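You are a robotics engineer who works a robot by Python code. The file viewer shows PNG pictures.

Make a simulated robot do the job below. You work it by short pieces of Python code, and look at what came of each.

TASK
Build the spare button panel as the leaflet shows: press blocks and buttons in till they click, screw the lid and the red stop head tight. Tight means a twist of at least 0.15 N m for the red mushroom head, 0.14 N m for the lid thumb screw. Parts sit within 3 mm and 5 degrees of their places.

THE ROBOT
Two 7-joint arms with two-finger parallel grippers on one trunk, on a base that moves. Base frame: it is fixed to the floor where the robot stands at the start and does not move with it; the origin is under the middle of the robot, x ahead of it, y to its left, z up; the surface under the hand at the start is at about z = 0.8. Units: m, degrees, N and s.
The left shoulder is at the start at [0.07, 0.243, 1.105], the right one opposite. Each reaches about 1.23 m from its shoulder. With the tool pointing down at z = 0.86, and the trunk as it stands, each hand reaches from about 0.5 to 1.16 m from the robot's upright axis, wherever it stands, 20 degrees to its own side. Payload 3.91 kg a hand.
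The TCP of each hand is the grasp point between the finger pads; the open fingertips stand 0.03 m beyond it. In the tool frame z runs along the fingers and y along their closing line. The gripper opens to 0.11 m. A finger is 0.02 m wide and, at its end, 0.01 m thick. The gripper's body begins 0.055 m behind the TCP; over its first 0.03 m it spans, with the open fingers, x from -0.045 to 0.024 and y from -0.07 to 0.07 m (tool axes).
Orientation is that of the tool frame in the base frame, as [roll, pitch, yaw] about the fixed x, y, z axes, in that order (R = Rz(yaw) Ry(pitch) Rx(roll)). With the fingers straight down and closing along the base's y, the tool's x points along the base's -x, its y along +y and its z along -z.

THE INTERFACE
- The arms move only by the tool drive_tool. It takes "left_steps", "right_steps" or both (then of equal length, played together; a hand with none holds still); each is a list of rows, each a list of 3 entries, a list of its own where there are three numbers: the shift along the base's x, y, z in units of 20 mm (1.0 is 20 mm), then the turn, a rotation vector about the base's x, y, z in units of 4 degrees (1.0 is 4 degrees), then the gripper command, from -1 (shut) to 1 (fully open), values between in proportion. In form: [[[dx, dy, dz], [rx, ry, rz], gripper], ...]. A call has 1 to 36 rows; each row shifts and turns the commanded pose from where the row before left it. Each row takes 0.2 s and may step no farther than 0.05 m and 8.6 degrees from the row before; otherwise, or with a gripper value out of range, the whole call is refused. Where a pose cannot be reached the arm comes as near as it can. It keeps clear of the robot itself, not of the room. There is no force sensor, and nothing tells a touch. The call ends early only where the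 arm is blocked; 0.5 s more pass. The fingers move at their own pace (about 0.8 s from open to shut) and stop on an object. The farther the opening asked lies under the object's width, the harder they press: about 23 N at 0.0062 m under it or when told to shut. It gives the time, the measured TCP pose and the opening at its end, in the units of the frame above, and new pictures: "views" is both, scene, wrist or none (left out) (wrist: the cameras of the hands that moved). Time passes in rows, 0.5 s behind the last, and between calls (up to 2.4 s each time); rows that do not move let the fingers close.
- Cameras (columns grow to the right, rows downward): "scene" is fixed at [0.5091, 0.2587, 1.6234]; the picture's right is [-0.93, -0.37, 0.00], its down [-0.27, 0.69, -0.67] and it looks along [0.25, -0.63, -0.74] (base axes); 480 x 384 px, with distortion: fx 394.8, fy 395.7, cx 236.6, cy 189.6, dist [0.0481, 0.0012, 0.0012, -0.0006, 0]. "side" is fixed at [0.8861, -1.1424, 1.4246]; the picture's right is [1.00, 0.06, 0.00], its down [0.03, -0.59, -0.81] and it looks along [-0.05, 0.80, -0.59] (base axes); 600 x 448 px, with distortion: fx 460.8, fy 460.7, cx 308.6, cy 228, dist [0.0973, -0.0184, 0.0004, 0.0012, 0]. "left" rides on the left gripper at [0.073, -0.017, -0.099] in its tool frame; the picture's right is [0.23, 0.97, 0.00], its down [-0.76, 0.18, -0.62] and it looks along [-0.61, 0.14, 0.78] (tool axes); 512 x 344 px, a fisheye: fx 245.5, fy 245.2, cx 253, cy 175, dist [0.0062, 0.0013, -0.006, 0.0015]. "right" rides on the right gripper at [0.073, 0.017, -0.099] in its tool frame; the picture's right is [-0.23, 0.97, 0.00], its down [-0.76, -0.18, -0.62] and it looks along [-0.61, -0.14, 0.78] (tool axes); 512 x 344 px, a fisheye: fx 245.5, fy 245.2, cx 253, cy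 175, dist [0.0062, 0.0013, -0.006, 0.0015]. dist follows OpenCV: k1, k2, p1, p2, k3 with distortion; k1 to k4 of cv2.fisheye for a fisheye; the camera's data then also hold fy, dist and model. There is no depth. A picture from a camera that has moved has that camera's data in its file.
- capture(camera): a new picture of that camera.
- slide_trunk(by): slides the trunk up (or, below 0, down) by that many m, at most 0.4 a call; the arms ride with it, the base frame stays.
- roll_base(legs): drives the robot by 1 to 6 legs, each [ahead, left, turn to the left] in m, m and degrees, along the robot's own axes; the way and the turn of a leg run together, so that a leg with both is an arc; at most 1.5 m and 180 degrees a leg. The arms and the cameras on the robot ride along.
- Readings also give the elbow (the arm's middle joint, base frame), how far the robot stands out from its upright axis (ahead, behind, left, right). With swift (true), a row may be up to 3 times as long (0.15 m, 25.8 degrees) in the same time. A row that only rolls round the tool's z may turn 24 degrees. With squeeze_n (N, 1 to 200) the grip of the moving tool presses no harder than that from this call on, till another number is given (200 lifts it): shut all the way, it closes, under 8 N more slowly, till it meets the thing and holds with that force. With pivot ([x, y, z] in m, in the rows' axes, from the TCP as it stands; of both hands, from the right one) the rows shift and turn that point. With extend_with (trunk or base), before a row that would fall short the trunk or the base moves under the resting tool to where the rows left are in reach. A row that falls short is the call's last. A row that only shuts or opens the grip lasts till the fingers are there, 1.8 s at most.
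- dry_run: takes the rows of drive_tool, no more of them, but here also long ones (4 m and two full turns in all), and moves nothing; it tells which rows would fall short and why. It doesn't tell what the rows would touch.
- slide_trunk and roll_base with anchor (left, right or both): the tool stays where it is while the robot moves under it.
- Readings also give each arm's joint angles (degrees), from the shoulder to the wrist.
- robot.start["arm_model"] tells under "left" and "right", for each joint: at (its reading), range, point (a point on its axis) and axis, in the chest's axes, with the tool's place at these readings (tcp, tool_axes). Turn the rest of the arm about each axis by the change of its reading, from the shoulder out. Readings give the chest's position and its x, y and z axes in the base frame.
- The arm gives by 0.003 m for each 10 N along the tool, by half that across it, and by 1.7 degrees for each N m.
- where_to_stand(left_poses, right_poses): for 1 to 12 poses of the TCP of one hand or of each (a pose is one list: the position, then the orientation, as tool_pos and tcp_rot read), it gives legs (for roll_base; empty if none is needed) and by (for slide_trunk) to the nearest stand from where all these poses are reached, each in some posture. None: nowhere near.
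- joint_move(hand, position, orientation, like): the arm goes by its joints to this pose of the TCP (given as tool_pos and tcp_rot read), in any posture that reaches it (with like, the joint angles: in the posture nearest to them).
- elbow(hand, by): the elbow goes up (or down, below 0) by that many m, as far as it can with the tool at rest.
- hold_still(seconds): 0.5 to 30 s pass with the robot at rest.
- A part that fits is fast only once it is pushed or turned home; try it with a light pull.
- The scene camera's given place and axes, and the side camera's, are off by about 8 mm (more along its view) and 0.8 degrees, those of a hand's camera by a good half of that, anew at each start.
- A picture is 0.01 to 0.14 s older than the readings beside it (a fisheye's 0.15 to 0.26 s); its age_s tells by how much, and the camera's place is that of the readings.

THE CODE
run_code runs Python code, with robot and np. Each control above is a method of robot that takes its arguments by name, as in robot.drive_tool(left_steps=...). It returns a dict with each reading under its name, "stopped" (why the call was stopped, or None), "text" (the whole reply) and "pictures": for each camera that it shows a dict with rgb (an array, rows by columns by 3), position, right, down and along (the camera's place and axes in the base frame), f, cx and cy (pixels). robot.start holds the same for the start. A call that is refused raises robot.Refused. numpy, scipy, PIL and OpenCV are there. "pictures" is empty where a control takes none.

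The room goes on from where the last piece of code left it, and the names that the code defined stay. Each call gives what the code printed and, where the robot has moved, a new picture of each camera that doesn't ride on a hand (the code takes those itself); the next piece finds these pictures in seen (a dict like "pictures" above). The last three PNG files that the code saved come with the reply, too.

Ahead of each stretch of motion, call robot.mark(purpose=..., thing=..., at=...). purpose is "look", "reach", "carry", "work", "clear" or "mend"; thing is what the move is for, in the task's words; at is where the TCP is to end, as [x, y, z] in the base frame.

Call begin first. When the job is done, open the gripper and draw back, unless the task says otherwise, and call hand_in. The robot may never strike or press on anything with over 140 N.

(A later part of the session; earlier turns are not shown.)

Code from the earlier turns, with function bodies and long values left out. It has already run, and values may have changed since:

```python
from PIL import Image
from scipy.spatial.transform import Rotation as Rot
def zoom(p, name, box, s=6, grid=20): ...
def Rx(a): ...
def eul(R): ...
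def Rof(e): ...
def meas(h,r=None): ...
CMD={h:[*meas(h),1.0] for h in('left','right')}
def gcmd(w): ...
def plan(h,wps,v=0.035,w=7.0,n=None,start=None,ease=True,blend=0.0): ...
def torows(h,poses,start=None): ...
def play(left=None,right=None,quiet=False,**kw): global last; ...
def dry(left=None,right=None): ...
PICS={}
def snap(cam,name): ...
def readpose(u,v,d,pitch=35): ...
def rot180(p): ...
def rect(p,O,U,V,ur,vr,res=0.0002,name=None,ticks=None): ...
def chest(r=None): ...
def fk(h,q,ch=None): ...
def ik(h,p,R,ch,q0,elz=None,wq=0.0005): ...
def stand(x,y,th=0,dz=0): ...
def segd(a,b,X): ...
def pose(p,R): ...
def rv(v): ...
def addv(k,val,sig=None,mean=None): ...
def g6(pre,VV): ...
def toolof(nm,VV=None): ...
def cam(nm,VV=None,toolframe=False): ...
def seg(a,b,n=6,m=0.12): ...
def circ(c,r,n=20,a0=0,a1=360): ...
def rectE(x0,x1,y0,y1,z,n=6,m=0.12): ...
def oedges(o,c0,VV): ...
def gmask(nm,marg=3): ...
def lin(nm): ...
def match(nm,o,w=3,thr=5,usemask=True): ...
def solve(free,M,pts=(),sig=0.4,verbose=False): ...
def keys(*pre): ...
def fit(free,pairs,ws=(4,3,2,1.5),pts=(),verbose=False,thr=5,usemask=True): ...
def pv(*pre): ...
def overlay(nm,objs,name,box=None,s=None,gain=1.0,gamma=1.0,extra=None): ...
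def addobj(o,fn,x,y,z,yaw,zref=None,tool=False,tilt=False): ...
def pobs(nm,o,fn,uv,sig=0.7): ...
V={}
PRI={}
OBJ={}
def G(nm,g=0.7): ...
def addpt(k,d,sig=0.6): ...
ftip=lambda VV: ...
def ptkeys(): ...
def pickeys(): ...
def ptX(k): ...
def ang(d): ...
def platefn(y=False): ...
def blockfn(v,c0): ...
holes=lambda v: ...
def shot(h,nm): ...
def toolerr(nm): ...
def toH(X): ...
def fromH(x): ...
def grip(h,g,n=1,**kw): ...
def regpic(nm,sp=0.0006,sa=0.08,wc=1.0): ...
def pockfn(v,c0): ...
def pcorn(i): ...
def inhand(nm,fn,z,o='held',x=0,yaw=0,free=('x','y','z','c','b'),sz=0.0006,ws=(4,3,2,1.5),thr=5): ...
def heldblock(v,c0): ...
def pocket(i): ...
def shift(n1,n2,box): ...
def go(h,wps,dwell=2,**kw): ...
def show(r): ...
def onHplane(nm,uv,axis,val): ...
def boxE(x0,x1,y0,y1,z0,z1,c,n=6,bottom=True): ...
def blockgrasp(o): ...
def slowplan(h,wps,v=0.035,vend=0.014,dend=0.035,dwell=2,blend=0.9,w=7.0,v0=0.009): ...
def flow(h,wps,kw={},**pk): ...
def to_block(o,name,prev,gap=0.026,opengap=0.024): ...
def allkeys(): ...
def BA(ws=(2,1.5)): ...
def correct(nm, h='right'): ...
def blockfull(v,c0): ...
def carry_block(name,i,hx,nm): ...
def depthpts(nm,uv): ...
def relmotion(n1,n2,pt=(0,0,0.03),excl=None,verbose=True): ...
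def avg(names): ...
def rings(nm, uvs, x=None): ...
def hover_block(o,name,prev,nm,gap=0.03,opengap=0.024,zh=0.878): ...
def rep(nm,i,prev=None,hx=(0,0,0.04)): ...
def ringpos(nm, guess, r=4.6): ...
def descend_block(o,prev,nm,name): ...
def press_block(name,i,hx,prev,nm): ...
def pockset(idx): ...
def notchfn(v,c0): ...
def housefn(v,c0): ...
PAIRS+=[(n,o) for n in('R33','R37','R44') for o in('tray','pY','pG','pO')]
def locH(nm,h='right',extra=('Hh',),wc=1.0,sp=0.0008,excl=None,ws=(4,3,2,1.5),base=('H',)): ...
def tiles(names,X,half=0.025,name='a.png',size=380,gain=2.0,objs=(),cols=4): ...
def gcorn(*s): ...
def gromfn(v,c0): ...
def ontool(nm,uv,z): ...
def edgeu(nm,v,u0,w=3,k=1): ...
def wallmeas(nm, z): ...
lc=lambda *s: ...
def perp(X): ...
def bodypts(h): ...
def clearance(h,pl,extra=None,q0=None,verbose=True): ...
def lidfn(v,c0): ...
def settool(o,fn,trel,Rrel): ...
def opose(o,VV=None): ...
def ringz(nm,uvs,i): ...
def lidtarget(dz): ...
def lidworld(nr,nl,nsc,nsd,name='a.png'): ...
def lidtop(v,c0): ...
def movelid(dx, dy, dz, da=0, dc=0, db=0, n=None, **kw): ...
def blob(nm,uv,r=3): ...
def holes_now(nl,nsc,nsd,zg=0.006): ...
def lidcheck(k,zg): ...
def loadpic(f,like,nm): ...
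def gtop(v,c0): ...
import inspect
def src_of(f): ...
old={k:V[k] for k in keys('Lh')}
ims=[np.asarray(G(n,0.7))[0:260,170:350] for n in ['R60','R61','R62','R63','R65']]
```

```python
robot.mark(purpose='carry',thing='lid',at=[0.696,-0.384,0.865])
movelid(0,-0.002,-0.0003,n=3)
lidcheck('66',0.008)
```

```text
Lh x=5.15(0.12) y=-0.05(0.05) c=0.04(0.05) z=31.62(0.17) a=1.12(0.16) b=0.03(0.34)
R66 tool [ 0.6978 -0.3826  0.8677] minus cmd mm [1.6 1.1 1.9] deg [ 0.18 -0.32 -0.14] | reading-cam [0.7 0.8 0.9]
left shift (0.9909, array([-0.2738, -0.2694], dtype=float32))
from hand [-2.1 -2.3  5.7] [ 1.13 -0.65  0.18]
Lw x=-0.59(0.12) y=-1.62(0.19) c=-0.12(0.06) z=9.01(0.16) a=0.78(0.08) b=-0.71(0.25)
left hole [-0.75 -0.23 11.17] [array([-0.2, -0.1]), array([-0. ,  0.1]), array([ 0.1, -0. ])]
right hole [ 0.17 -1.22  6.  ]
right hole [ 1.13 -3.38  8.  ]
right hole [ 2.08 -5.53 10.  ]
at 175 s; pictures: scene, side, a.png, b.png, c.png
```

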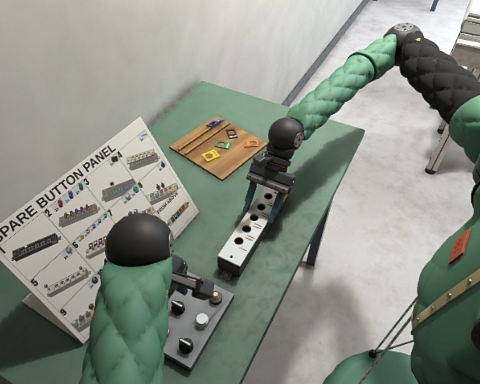

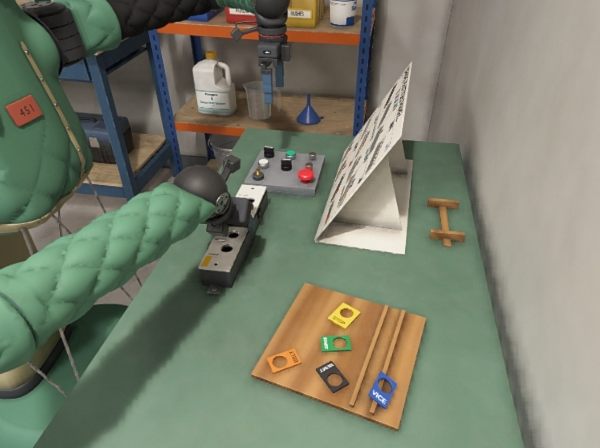

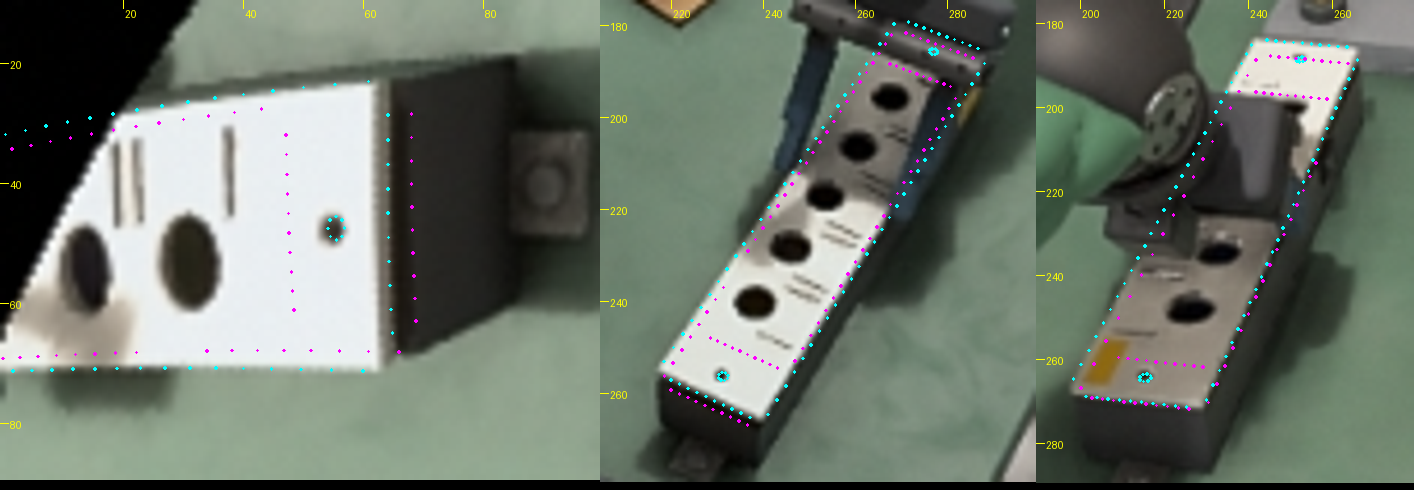

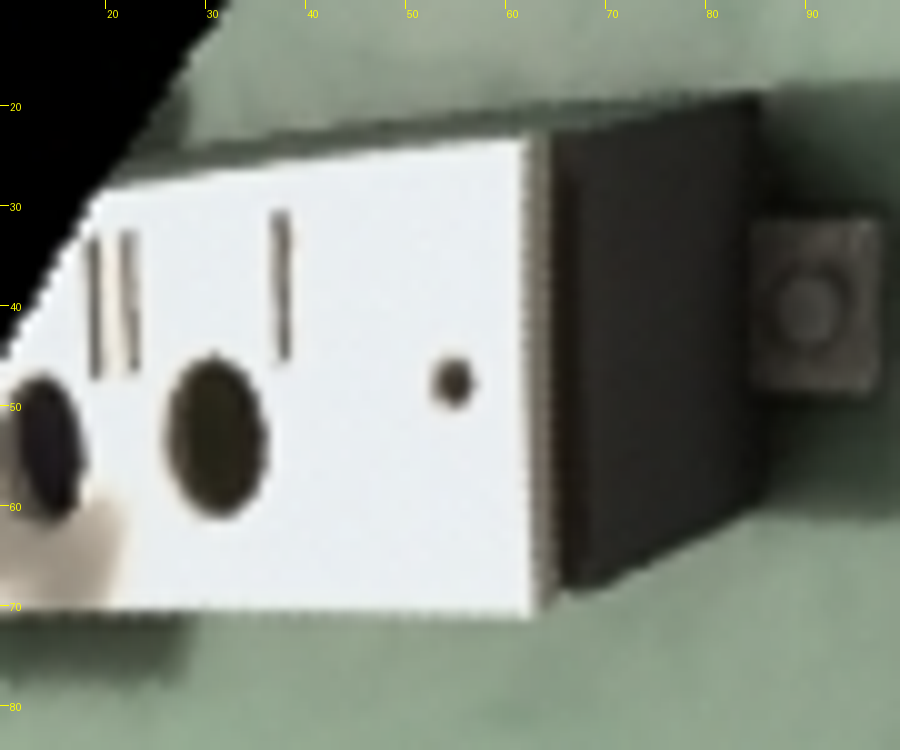

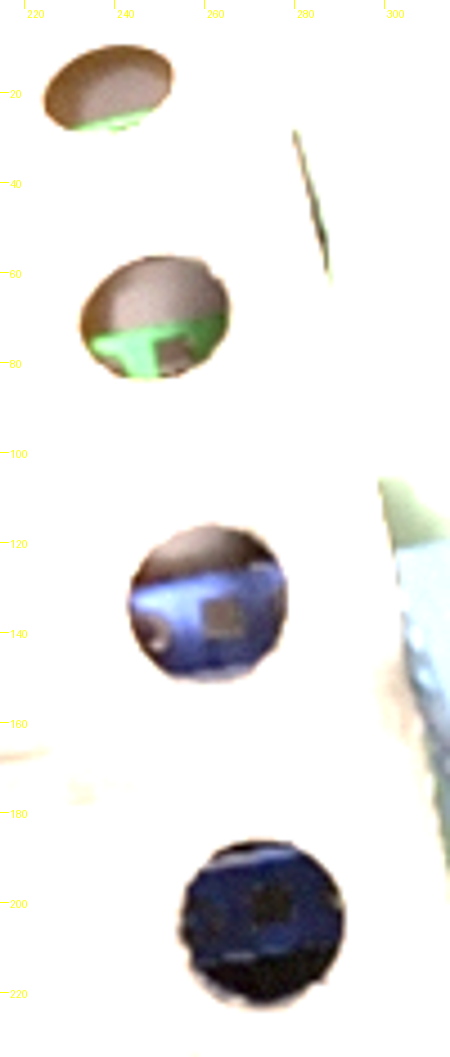

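```python
robot.mark(purpose='carry',thing='lid',at=[0.696,-0.383,0.862])
movelid(0.0002,0.0007,-0.003,da=-0.7,n=4)
lidcheck('67',0.006)
```

```text
Lh x=5.15(0.12) y=-0.04(0.05) c=0.07(0.05) z=31.64(0.17) a=0.96(0.17) b=-0.01(0.34)
R67 tool [ 0.698  -0.3823  0.8673] minus cmd mm [1.5 0.5 4.1] deg [ 0.55 -1.07 -0.16] | reading-cam [0.2 0.7 1. ]
left shift (0.9979, array([-0.0765, -0.0759], dtype=float32))
from hand [-1.7 -2.   5.2] [ 0.72 -1.39  0.18]
Lw x=-0.57(0.12) y=-1.39(0.19) c=-0.18(0.06) z=8.46(0.16) a=0.48(0.08) b=-1.42(0.25)
left hole [-0.78 -0.48  9.97] [array([-0.3, -0.1]), array([0. , 0.2]), array([ 0.2, -0. ])]
right hole [-1.05  1.13  4.  ]
right hole [-0.09 -1.03  6.  ]
right hole [ 0.87 -3.18  8.  ]
at 177 s; pictures: scene, side, a.png, b.png, c.png
```

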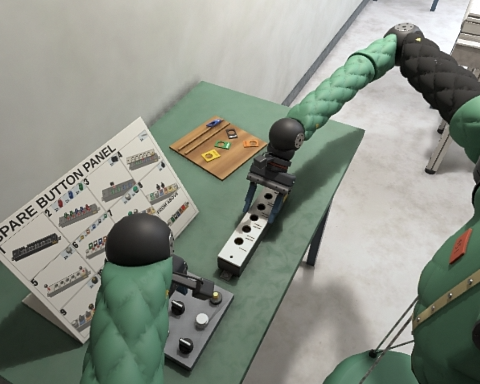

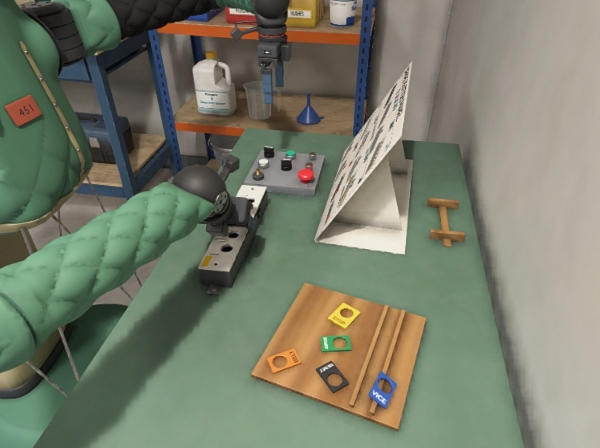

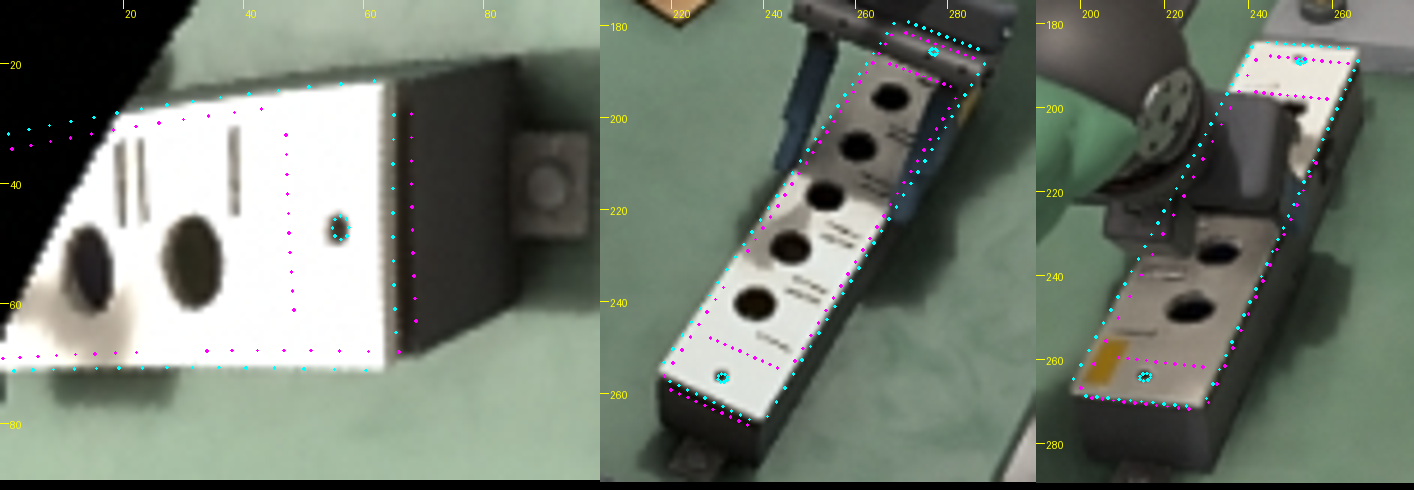

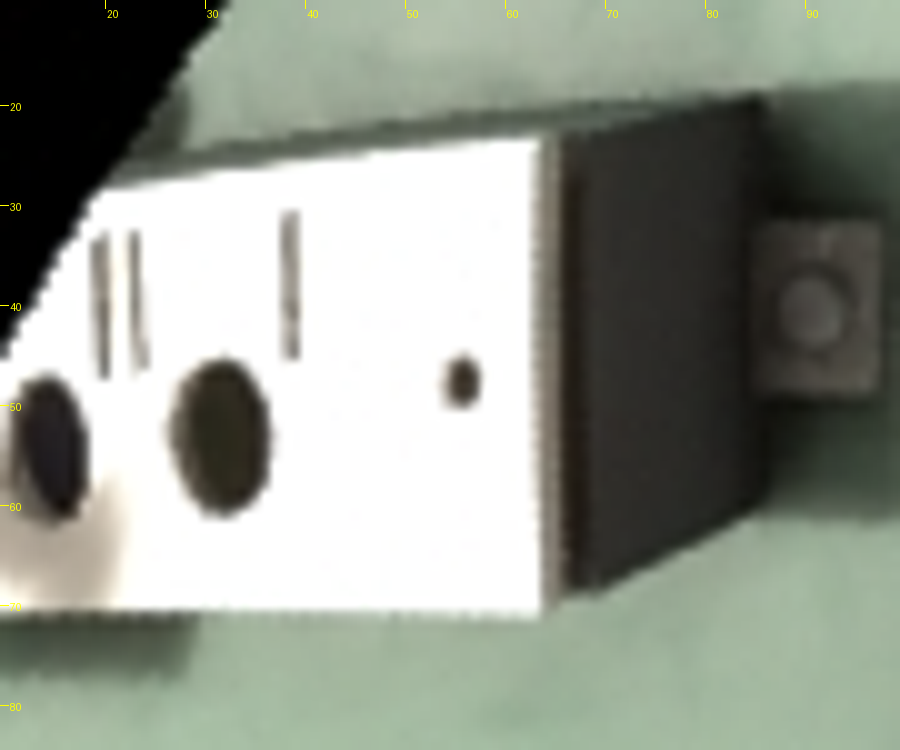

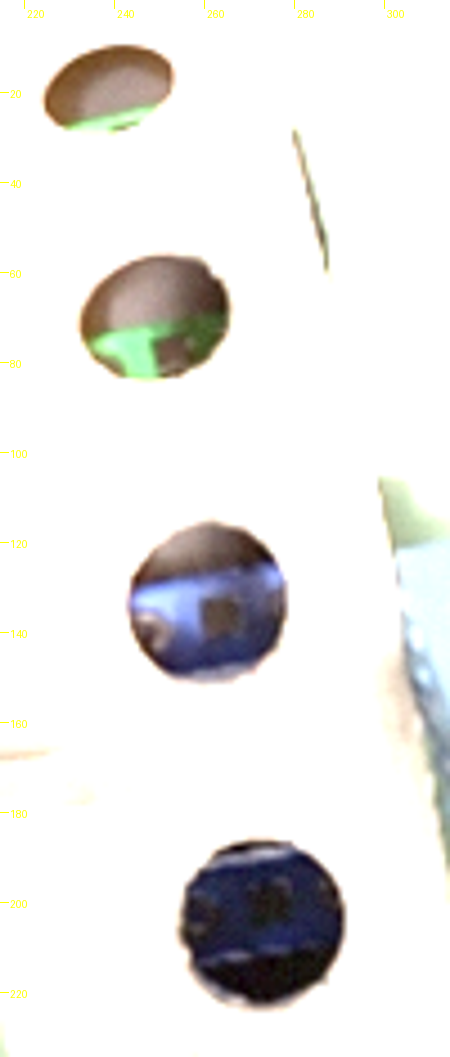

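```python
robot.mark(purpose='clear',thing='lid',at=[0.696,-0.383,0.865])
p,R,g=CMD['right']
play(right=[(p+[0,0,0.001],R,gcmd(0.072)),(p+[0,0,0.002],R,gcmd(0.072))]+[(p+[0,0,0.002],R,gcmd(0.072))]*3)
k='68'
shot('right','R'+k);shot('left','L'+k);snap('scene','sc'+k);snap('side','sd'+k)
old={kk:V[kk] for kk in keys('Lh')}
fit(keys('Lh'),[('R'+k,'Lh')],ws=(6,4,3,2,1.5));pv('Lh');toolerr('R'+k)
PICS['sc'+k]['excl']=[(235,165,295,222)];PICS['sd'+k]['excl']=[(205,195,262,235)]
lidworld('R'+k,'L'+k,'sc'+k,'sd'+k);holes_now('L'+k,'sc'+k,'sd'+k,0.006)
zoom(PICS['L'+k],'b.png',(10,10,100,85),10,10);zoom(G('R'+k),'c.png',(150,0,380,260),4,20)
```

```text
t 178.2 stopped None
  right [ 0.6997 -0.3825  0.8658] gap 0.0715 err mm [3.2 0.3 0.6] deg [ 0.1  0.3 -0.2] q [ 85.  64. -96. 133. -87.  46. -20.] elb [0.4705, -0.9528, 1.0786]
Lh x=5.46(0.12) y=-0.17(0.04) c=-0.03(0.05) z=32.11(0.15) a=1.04(0.16) b=0.01(0.34)
R68 tool [ 0.6983 -0.3825  0.8654] minus cmd mm [1.8 0.4 0.2] deg [ 0.1   0.33 -0.23] | reading-cam [ 1.4 -0.   0.4]
left shift (0.992, array([ 0.1587, -0.3246], dtype=float32))
from hand [-2.  -1.8  2.8] [ 0.21 -0.03  0.02]
Lw x=-0.69(0.12) y=-0.89(0.18) c=-0.19(0.06) z=5.42(0.15) a=-0.07(0.08) b=-0.04(0.25)
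left hole [-0.81 -0.1   5.29] [array([-0.1, -0.1]), array([0.1, 0.1]), array([ 0.2, -0.1])]
right hole [-0.32  0.21  4.  ]
right hole [ 0.64 -1.94  6.  ]
right hole [ 1.59 -4.09  8.  ]
at 178 s; pictures: scene, side, a.png, b.png, c.png
```

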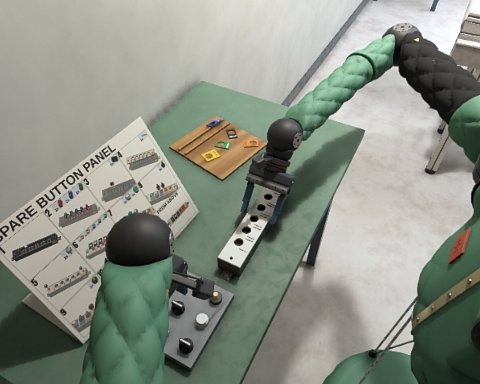

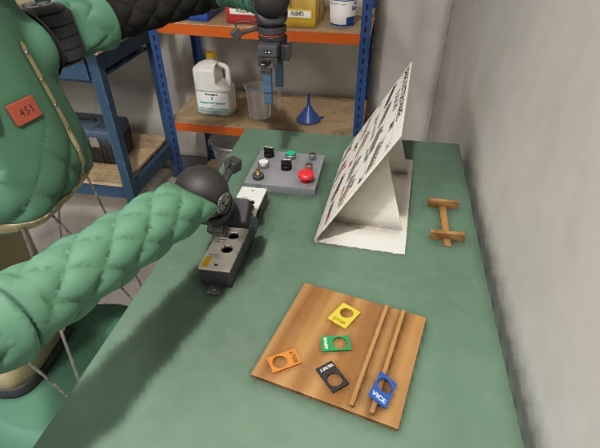

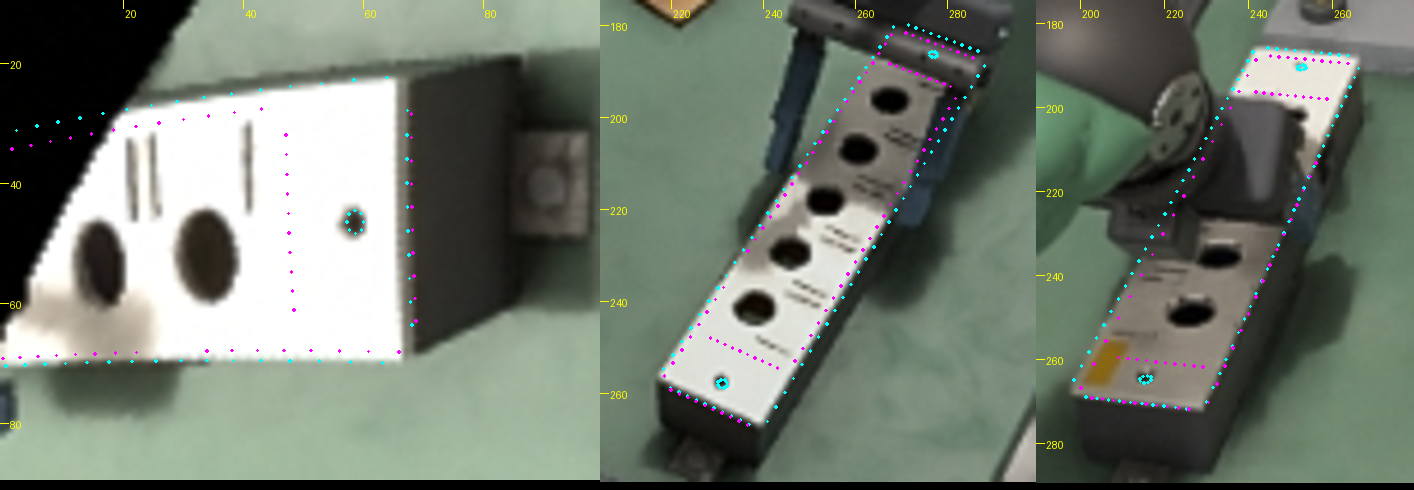

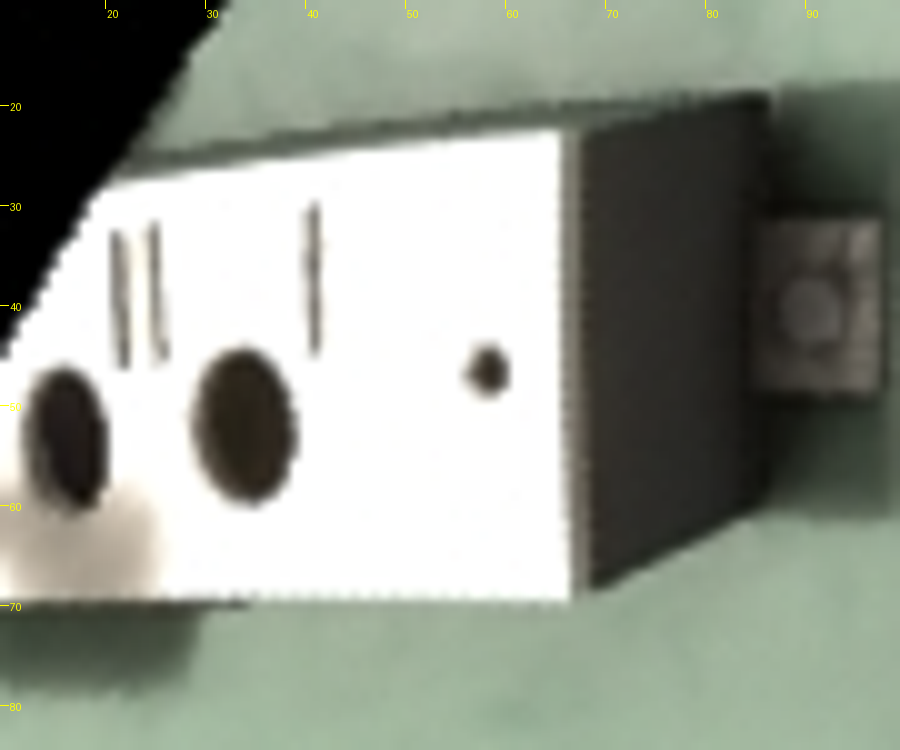

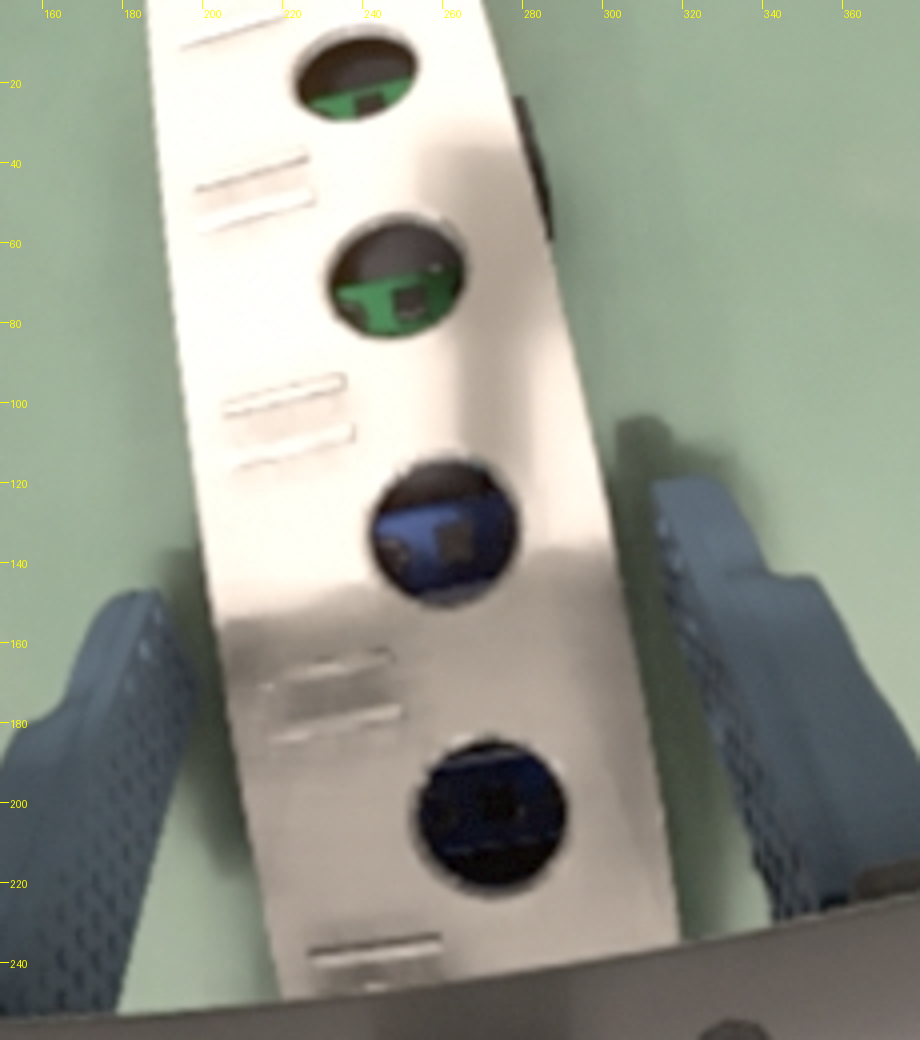

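```python
zoom(G('L68',0.8),'a.png',(100,0,300,190),5.5,10)
tiles(['L0','L1','L68','R46','sd68','sd0','sc0','sc68'],np.array([0.8437,-0.05,0.835]),half=0.055,size=450,gain=1.0,name='b.png')
print([k for k in PICS.keys() if not k.startswith('R')])
print([k for k in V if k.startswith('S1') or k.startswith('S2')], [o for o in OBJ])
```

```text
['L0', 'sc0', 'sd0', 'LA', 'LB', 'sc1', 'sd1', 'L1', 'L2', 'sd2', 'sc2', 'L3', 'sc3', 'sd3', 'L4', 'sc4', 'sd4', 'L63', 'sc63', 'sd63', 'scG', 'L64', 'sc64', 'sd64', 'L65', 'sc65', 'sd65', 'L66', 'sc66', 'sd66', 'L67', 'sc67', 'sd67', 'L68', 'sc68', 'sd68']
[] ['pt_tA', 'pt_tB', 'pt_tC', 'pt_tD', 'pt_HA', 'pt_HB', 'pt_HC', 'pt_HD', 'pt_GA', 'pt_GB', 'pt_GC', 'pt_GD', 'pt_hR', 'pt_hL', 'pt_S1', 'pt_S2', 'pt_Gr', 'pt_LBR', 'pt_LBL', 'pt_redT', 'pt_b1T', 'pt_g1T', 'pt_g2T', 'pt_b2T', 'tool', 'tray', 'pY', 'pG', 'pK', 'pO', 'bR', 'bB1', 'bG1', 'bG2', 'bB2', 'H', 'K', 'held', 'rail1', 'rail2', 's5', 'Hh', 'K1', 'K12', 'K123', 'Hn', 'G', 'wall', 'L', 'Lh', 'L0', 'Lw', 'Gs']
at 178 s; pictures: a.png, b.png
```

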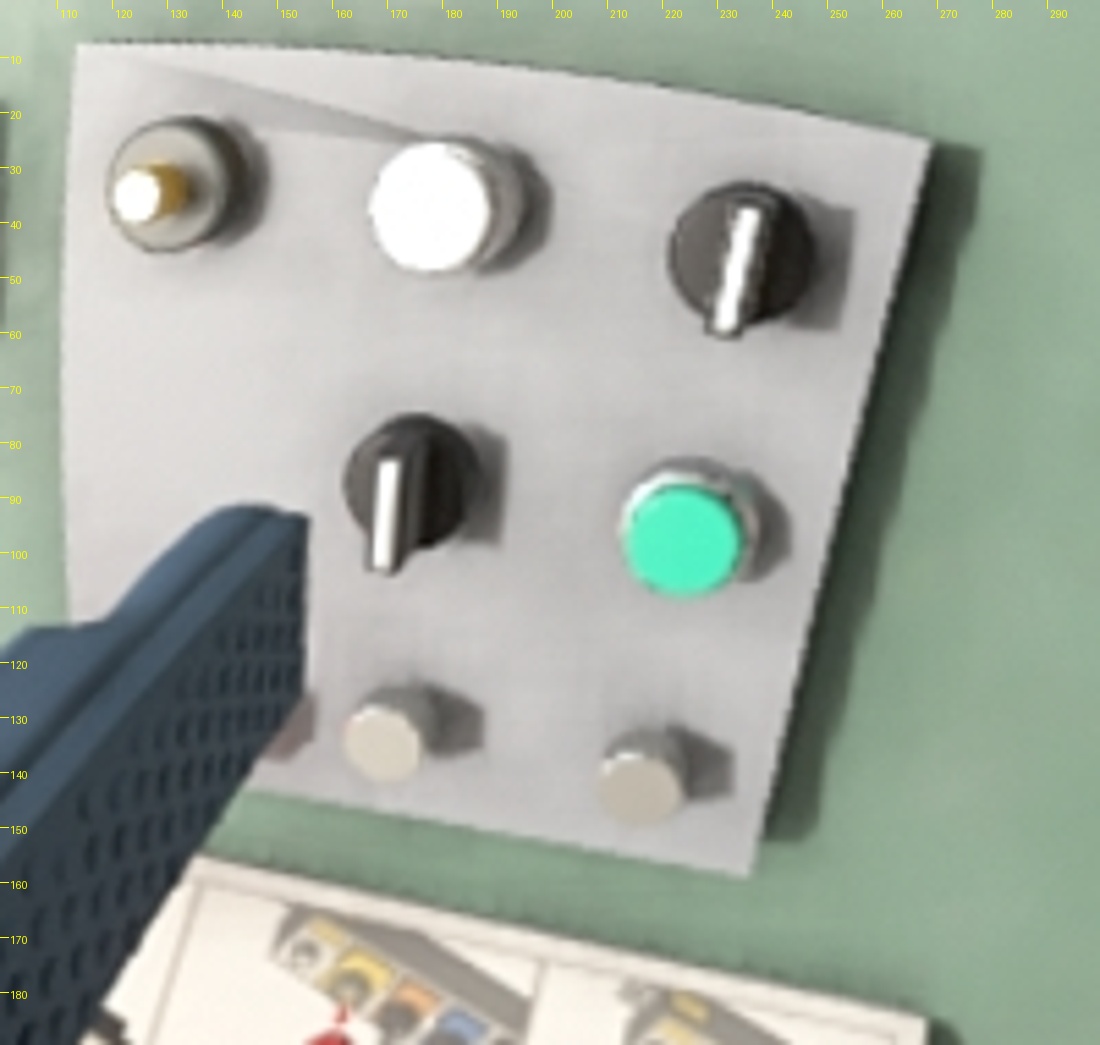

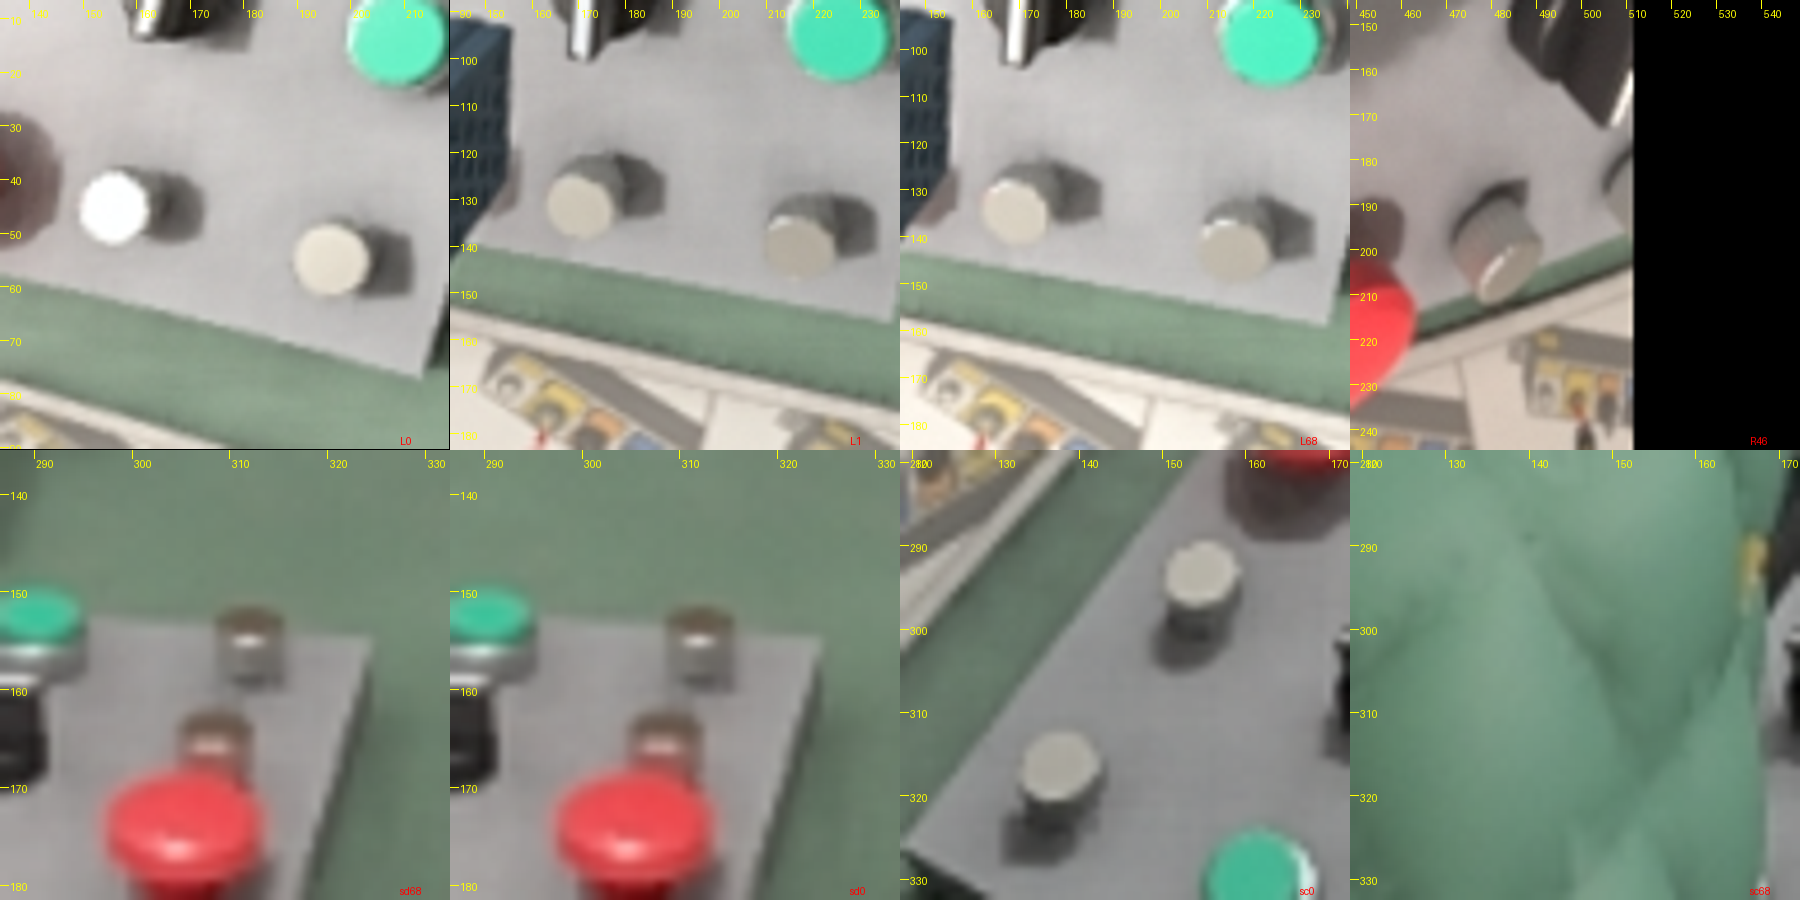

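```python
for n,f in(('LA','a.png'),('LB','b.png')):
    a=np.asarray(G(n,1.0)).astype(np.uint8)[::-1,::-1]
    Image.fromarray(a).resize((1536,1032),Image.BICUBIC).save(f)
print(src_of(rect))
```

```text
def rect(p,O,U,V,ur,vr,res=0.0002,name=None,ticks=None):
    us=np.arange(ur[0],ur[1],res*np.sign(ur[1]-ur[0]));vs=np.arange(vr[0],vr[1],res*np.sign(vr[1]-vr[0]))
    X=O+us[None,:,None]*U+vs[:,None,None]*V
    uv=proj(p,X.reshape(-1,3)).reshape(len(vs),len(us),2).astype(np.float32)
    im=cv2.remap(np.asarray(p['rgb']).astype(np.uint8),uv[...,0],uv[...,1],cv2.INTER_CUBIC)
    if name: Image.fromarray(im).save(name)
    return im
at 178 s; pictures: a.png, b.png
```

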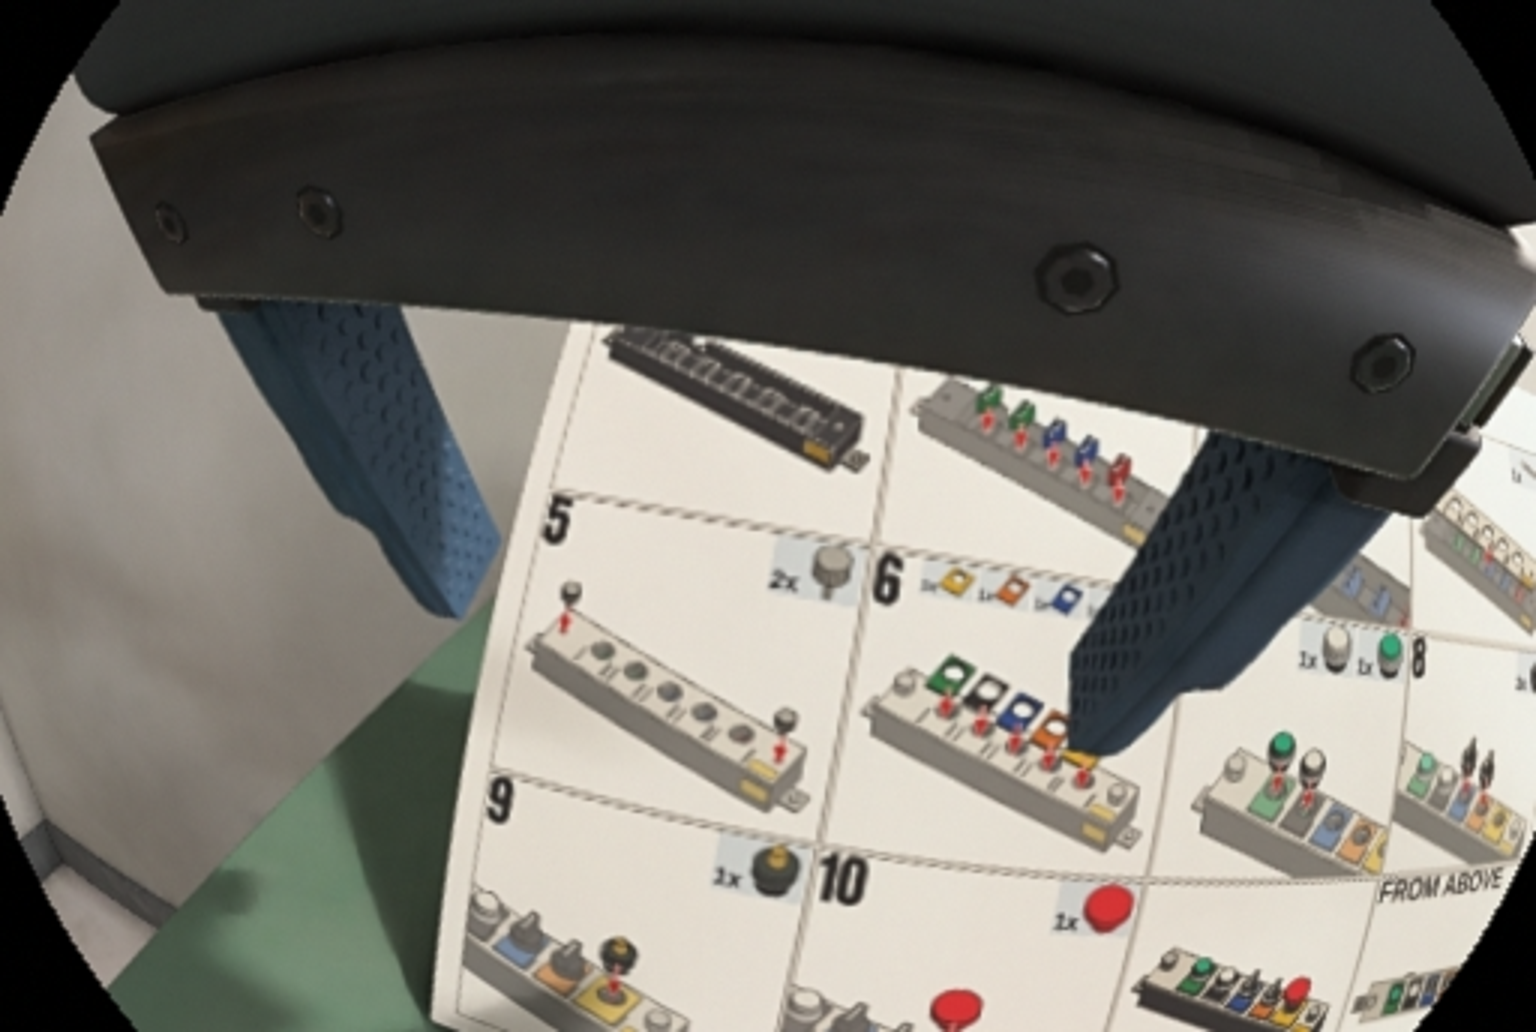

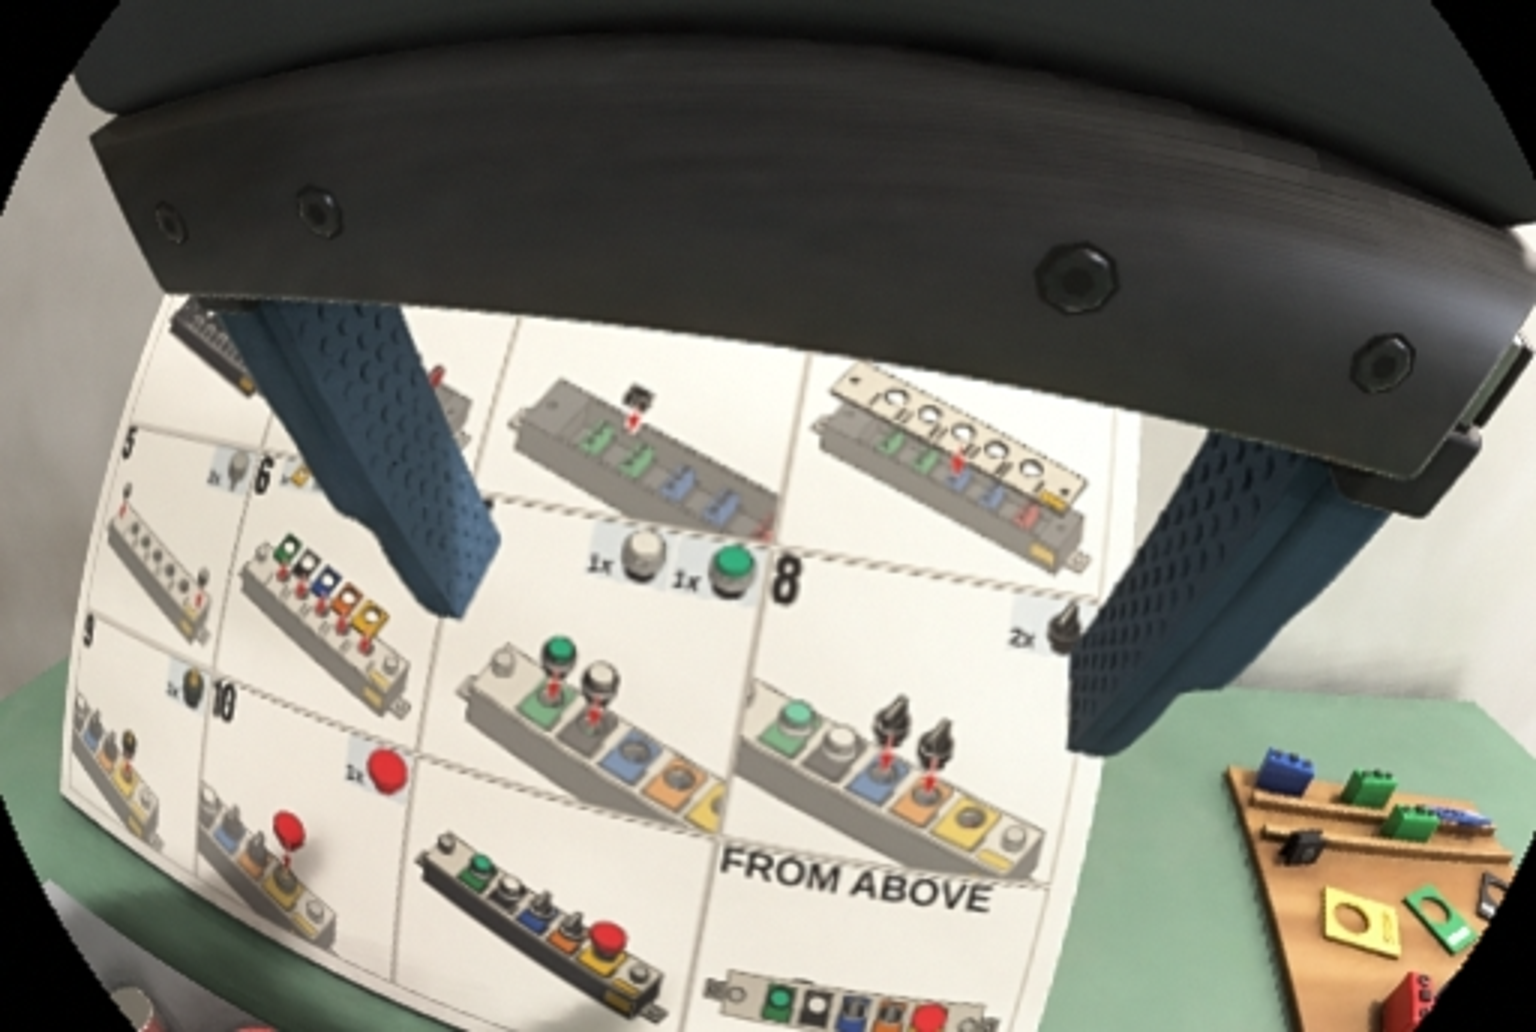

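```python
e=circ((0,0,0),0.01,4);print(type(e),e)
e=seg((0,0,0),(0,0,0.01),3);print(e)
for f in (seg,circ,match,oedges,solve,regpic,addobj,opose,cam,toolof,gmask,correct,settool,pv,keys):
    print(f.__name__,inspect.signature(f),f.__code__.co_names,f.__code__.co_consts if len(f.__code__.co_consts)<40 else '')
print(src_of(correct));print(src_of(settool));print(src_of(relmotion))
pv('C_left');pv('C_right');print({k:PRI[k] for k in keys('C_left')});print(OBJ['Lw'],OBJ['Lh'],OBJ['tool'],OBJ['pt_S1']);print({k:round(V[k],5) for k in V if k.startswith('Ld.')})
print(len(PAIRS),[p for p in PAIRS if p[0][0]=='L'])
```

```text
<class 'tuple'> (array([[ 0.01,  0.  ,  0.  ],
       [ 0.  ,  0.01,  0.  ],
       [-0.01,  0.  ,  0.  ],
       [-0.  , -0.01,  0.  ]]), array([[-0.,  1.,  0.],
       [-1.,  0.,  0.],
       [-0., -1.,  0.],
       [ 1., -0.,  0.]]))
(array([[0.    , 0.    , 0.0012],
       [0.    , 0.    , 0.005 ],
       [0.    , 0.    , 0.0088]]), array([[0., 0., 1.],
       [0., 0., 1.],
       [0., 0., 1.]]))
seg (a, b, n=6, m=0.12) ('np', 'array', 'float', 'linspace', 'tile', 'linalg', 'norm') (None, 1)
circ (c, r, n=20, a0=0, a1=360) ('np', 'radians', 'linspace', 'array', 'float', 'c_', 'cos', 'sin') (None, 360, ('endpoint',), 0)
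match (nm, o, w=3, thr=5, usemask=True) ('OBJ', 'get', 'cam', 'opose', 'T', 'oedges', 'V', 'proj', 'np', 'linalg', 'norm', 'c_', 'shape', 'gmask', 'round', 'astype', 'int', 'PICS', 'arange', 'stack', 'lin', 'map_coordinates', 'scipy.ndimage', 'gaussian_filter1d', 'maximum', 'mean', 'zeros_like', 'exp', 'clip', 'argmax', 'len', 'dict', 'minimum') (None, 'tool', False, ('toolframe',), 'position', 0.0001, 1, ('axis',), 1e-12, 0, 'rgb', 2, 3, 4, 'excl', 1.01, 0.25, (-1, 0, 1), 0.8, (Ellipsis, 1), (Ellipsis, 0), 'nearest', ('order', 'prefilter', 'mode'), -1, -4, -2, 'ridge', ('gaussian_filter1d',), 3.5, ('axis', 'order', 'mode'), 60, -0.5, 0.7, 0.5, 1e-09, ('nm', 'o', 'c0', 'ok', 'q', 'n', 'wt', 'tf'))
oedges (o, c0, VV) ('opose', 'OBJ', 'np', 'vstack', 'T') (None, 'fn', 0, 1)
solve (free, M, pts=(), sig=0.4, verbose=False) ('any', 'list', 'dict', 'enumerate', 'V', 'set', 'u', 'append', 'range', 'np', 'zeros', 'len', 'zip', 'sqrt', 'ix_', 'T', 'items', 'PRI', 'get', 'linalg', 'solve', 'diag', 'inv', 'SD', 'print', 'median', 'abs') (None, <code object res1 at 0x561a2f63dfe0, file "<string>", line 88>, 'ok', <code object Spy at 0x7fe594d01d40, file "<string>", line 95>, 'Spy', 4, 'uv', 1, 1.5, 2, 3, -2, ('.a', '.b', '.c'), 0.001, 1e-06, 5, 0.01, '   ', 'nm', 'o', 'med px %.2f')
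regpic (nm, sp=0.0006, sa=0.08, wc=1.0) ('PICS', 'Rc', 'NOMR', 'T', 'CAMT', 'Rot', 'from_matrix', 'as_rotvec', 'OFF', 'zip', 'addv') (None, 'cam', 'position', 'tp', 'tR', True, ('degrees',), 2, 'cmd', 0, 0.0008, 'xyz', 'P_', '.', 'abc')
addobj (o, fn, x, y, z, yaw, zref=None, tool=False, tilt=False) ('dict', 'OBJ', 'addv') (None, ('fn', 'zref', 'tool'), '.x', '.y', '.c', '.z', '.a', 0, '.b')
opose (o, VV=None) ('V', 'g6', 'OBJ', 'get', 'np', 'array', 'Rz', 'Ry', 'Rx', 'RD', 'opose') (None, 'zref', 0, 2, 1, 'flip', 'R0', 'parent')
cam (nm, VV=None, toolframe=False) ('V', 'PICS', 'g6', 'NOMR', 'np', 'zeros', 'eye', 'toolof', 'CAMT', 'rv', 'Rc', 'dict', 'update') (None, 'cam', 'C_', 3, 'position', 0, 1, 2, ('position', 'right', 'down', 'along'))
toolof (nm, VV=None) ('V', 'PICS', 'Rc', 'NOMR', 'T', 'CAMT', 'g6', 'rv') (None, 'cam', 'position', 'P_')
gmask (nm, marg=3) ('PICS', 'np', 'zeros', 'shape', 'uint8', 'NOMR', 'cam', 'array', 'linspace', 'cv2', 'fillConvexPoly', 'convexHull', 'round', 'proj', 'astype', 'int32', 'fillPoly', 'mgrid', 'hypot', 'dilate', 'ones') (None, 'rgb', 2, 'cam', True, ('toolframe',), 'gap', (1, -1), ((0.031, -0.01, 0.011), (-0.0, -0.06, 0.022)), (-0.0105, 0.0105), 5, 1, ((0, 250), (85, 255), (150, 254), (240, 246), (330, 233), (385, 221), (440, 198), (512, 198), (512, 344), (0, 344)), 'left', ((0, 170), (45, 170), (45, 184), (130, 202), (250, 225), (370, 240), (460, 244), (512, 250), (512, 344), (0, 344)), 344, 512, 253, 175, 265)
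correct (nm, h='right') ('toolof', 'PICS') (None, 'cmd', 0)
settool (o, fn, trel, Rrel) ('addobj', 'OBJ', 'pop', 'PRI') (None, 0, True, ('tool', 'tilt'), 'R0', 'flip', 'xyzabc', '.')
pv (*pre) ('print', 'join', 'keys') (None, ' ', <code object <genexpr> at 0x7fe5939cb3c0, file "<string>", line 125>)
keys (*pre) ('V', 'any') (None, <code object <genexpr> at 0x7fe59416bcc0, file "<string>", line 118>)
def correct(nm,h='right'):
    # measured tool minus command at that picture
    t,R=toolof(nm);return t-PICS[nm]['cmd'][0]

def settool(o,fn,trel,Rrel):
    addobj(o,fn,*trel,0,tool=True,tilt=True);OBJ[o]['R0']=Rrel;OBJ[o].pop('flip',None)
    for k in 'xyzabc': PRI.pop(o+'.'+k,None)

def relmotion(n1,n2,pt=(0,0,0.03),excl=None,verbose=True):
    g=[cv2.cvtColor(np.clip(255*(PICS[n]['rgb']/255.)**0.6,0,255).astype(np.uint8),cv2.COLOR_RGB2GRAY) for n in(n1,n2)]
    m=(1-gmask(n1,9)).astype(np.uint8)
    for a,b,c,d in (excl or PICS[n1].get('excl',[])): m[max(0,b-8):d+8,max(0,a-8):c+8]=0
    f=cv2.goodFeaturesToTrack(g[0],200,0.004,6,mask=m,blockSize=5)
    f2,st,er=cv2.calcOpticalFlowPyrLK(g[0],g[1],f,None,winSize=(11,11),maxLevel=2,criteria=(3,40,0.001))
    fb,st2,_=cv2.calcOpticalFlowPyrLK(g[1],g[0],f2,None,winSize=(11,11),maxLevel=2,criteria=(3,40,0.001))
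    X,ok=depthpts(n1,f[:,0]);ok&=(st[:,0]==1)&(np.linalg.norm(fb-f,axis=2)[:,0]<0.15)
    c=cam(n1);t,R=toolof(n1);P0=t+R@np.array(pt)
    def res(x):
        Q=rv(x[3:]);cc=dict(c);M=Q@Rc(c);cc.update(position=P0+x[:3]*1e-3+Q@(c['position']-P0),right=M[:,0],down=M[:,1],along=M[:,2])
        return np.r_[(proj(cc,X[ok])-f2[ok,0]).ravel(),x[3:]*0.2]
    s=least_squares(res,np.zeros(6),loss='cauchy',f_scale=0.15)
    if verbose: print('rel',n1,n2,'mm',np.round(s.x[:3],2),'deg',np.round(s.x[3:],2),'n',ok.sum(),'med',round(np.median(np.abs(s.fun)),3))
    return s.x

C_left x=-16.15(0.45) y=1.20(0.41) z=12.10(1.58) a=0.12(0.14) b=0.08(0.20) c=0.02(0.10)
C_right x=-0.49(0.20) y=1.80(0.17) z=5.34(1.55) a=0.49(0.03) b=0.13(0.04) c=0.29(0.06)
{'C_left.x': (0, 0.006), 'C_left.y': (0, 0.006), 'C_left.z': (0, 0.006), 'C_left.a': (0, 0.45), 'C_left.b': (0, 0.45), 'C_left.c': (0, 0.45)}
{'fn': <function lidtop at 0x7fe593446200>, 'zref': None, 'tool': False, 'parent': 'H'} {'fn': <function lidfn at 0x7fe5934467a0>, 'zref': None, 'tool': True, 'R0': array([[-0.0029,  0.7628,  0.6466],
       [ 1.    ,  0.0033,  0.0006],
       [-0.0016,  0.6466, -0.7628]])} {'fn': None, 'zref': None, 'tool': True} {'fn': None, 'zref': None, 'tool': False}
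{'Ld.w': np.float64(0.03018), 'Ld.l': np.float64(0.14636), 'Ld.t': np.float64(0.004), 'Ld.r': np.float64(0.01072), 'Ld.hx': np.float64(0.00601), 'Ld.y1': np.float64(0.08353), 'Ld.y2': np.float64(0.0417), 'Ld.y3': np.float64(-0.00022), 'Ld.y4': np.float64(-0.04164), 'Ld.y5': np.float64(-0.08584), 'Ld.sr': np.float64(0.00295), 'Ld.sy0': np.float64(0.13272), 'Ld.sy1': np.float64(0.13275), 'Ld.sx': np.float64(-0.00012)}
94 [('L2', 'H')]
at 178 s; pictures: none, as the robot has not moved
```

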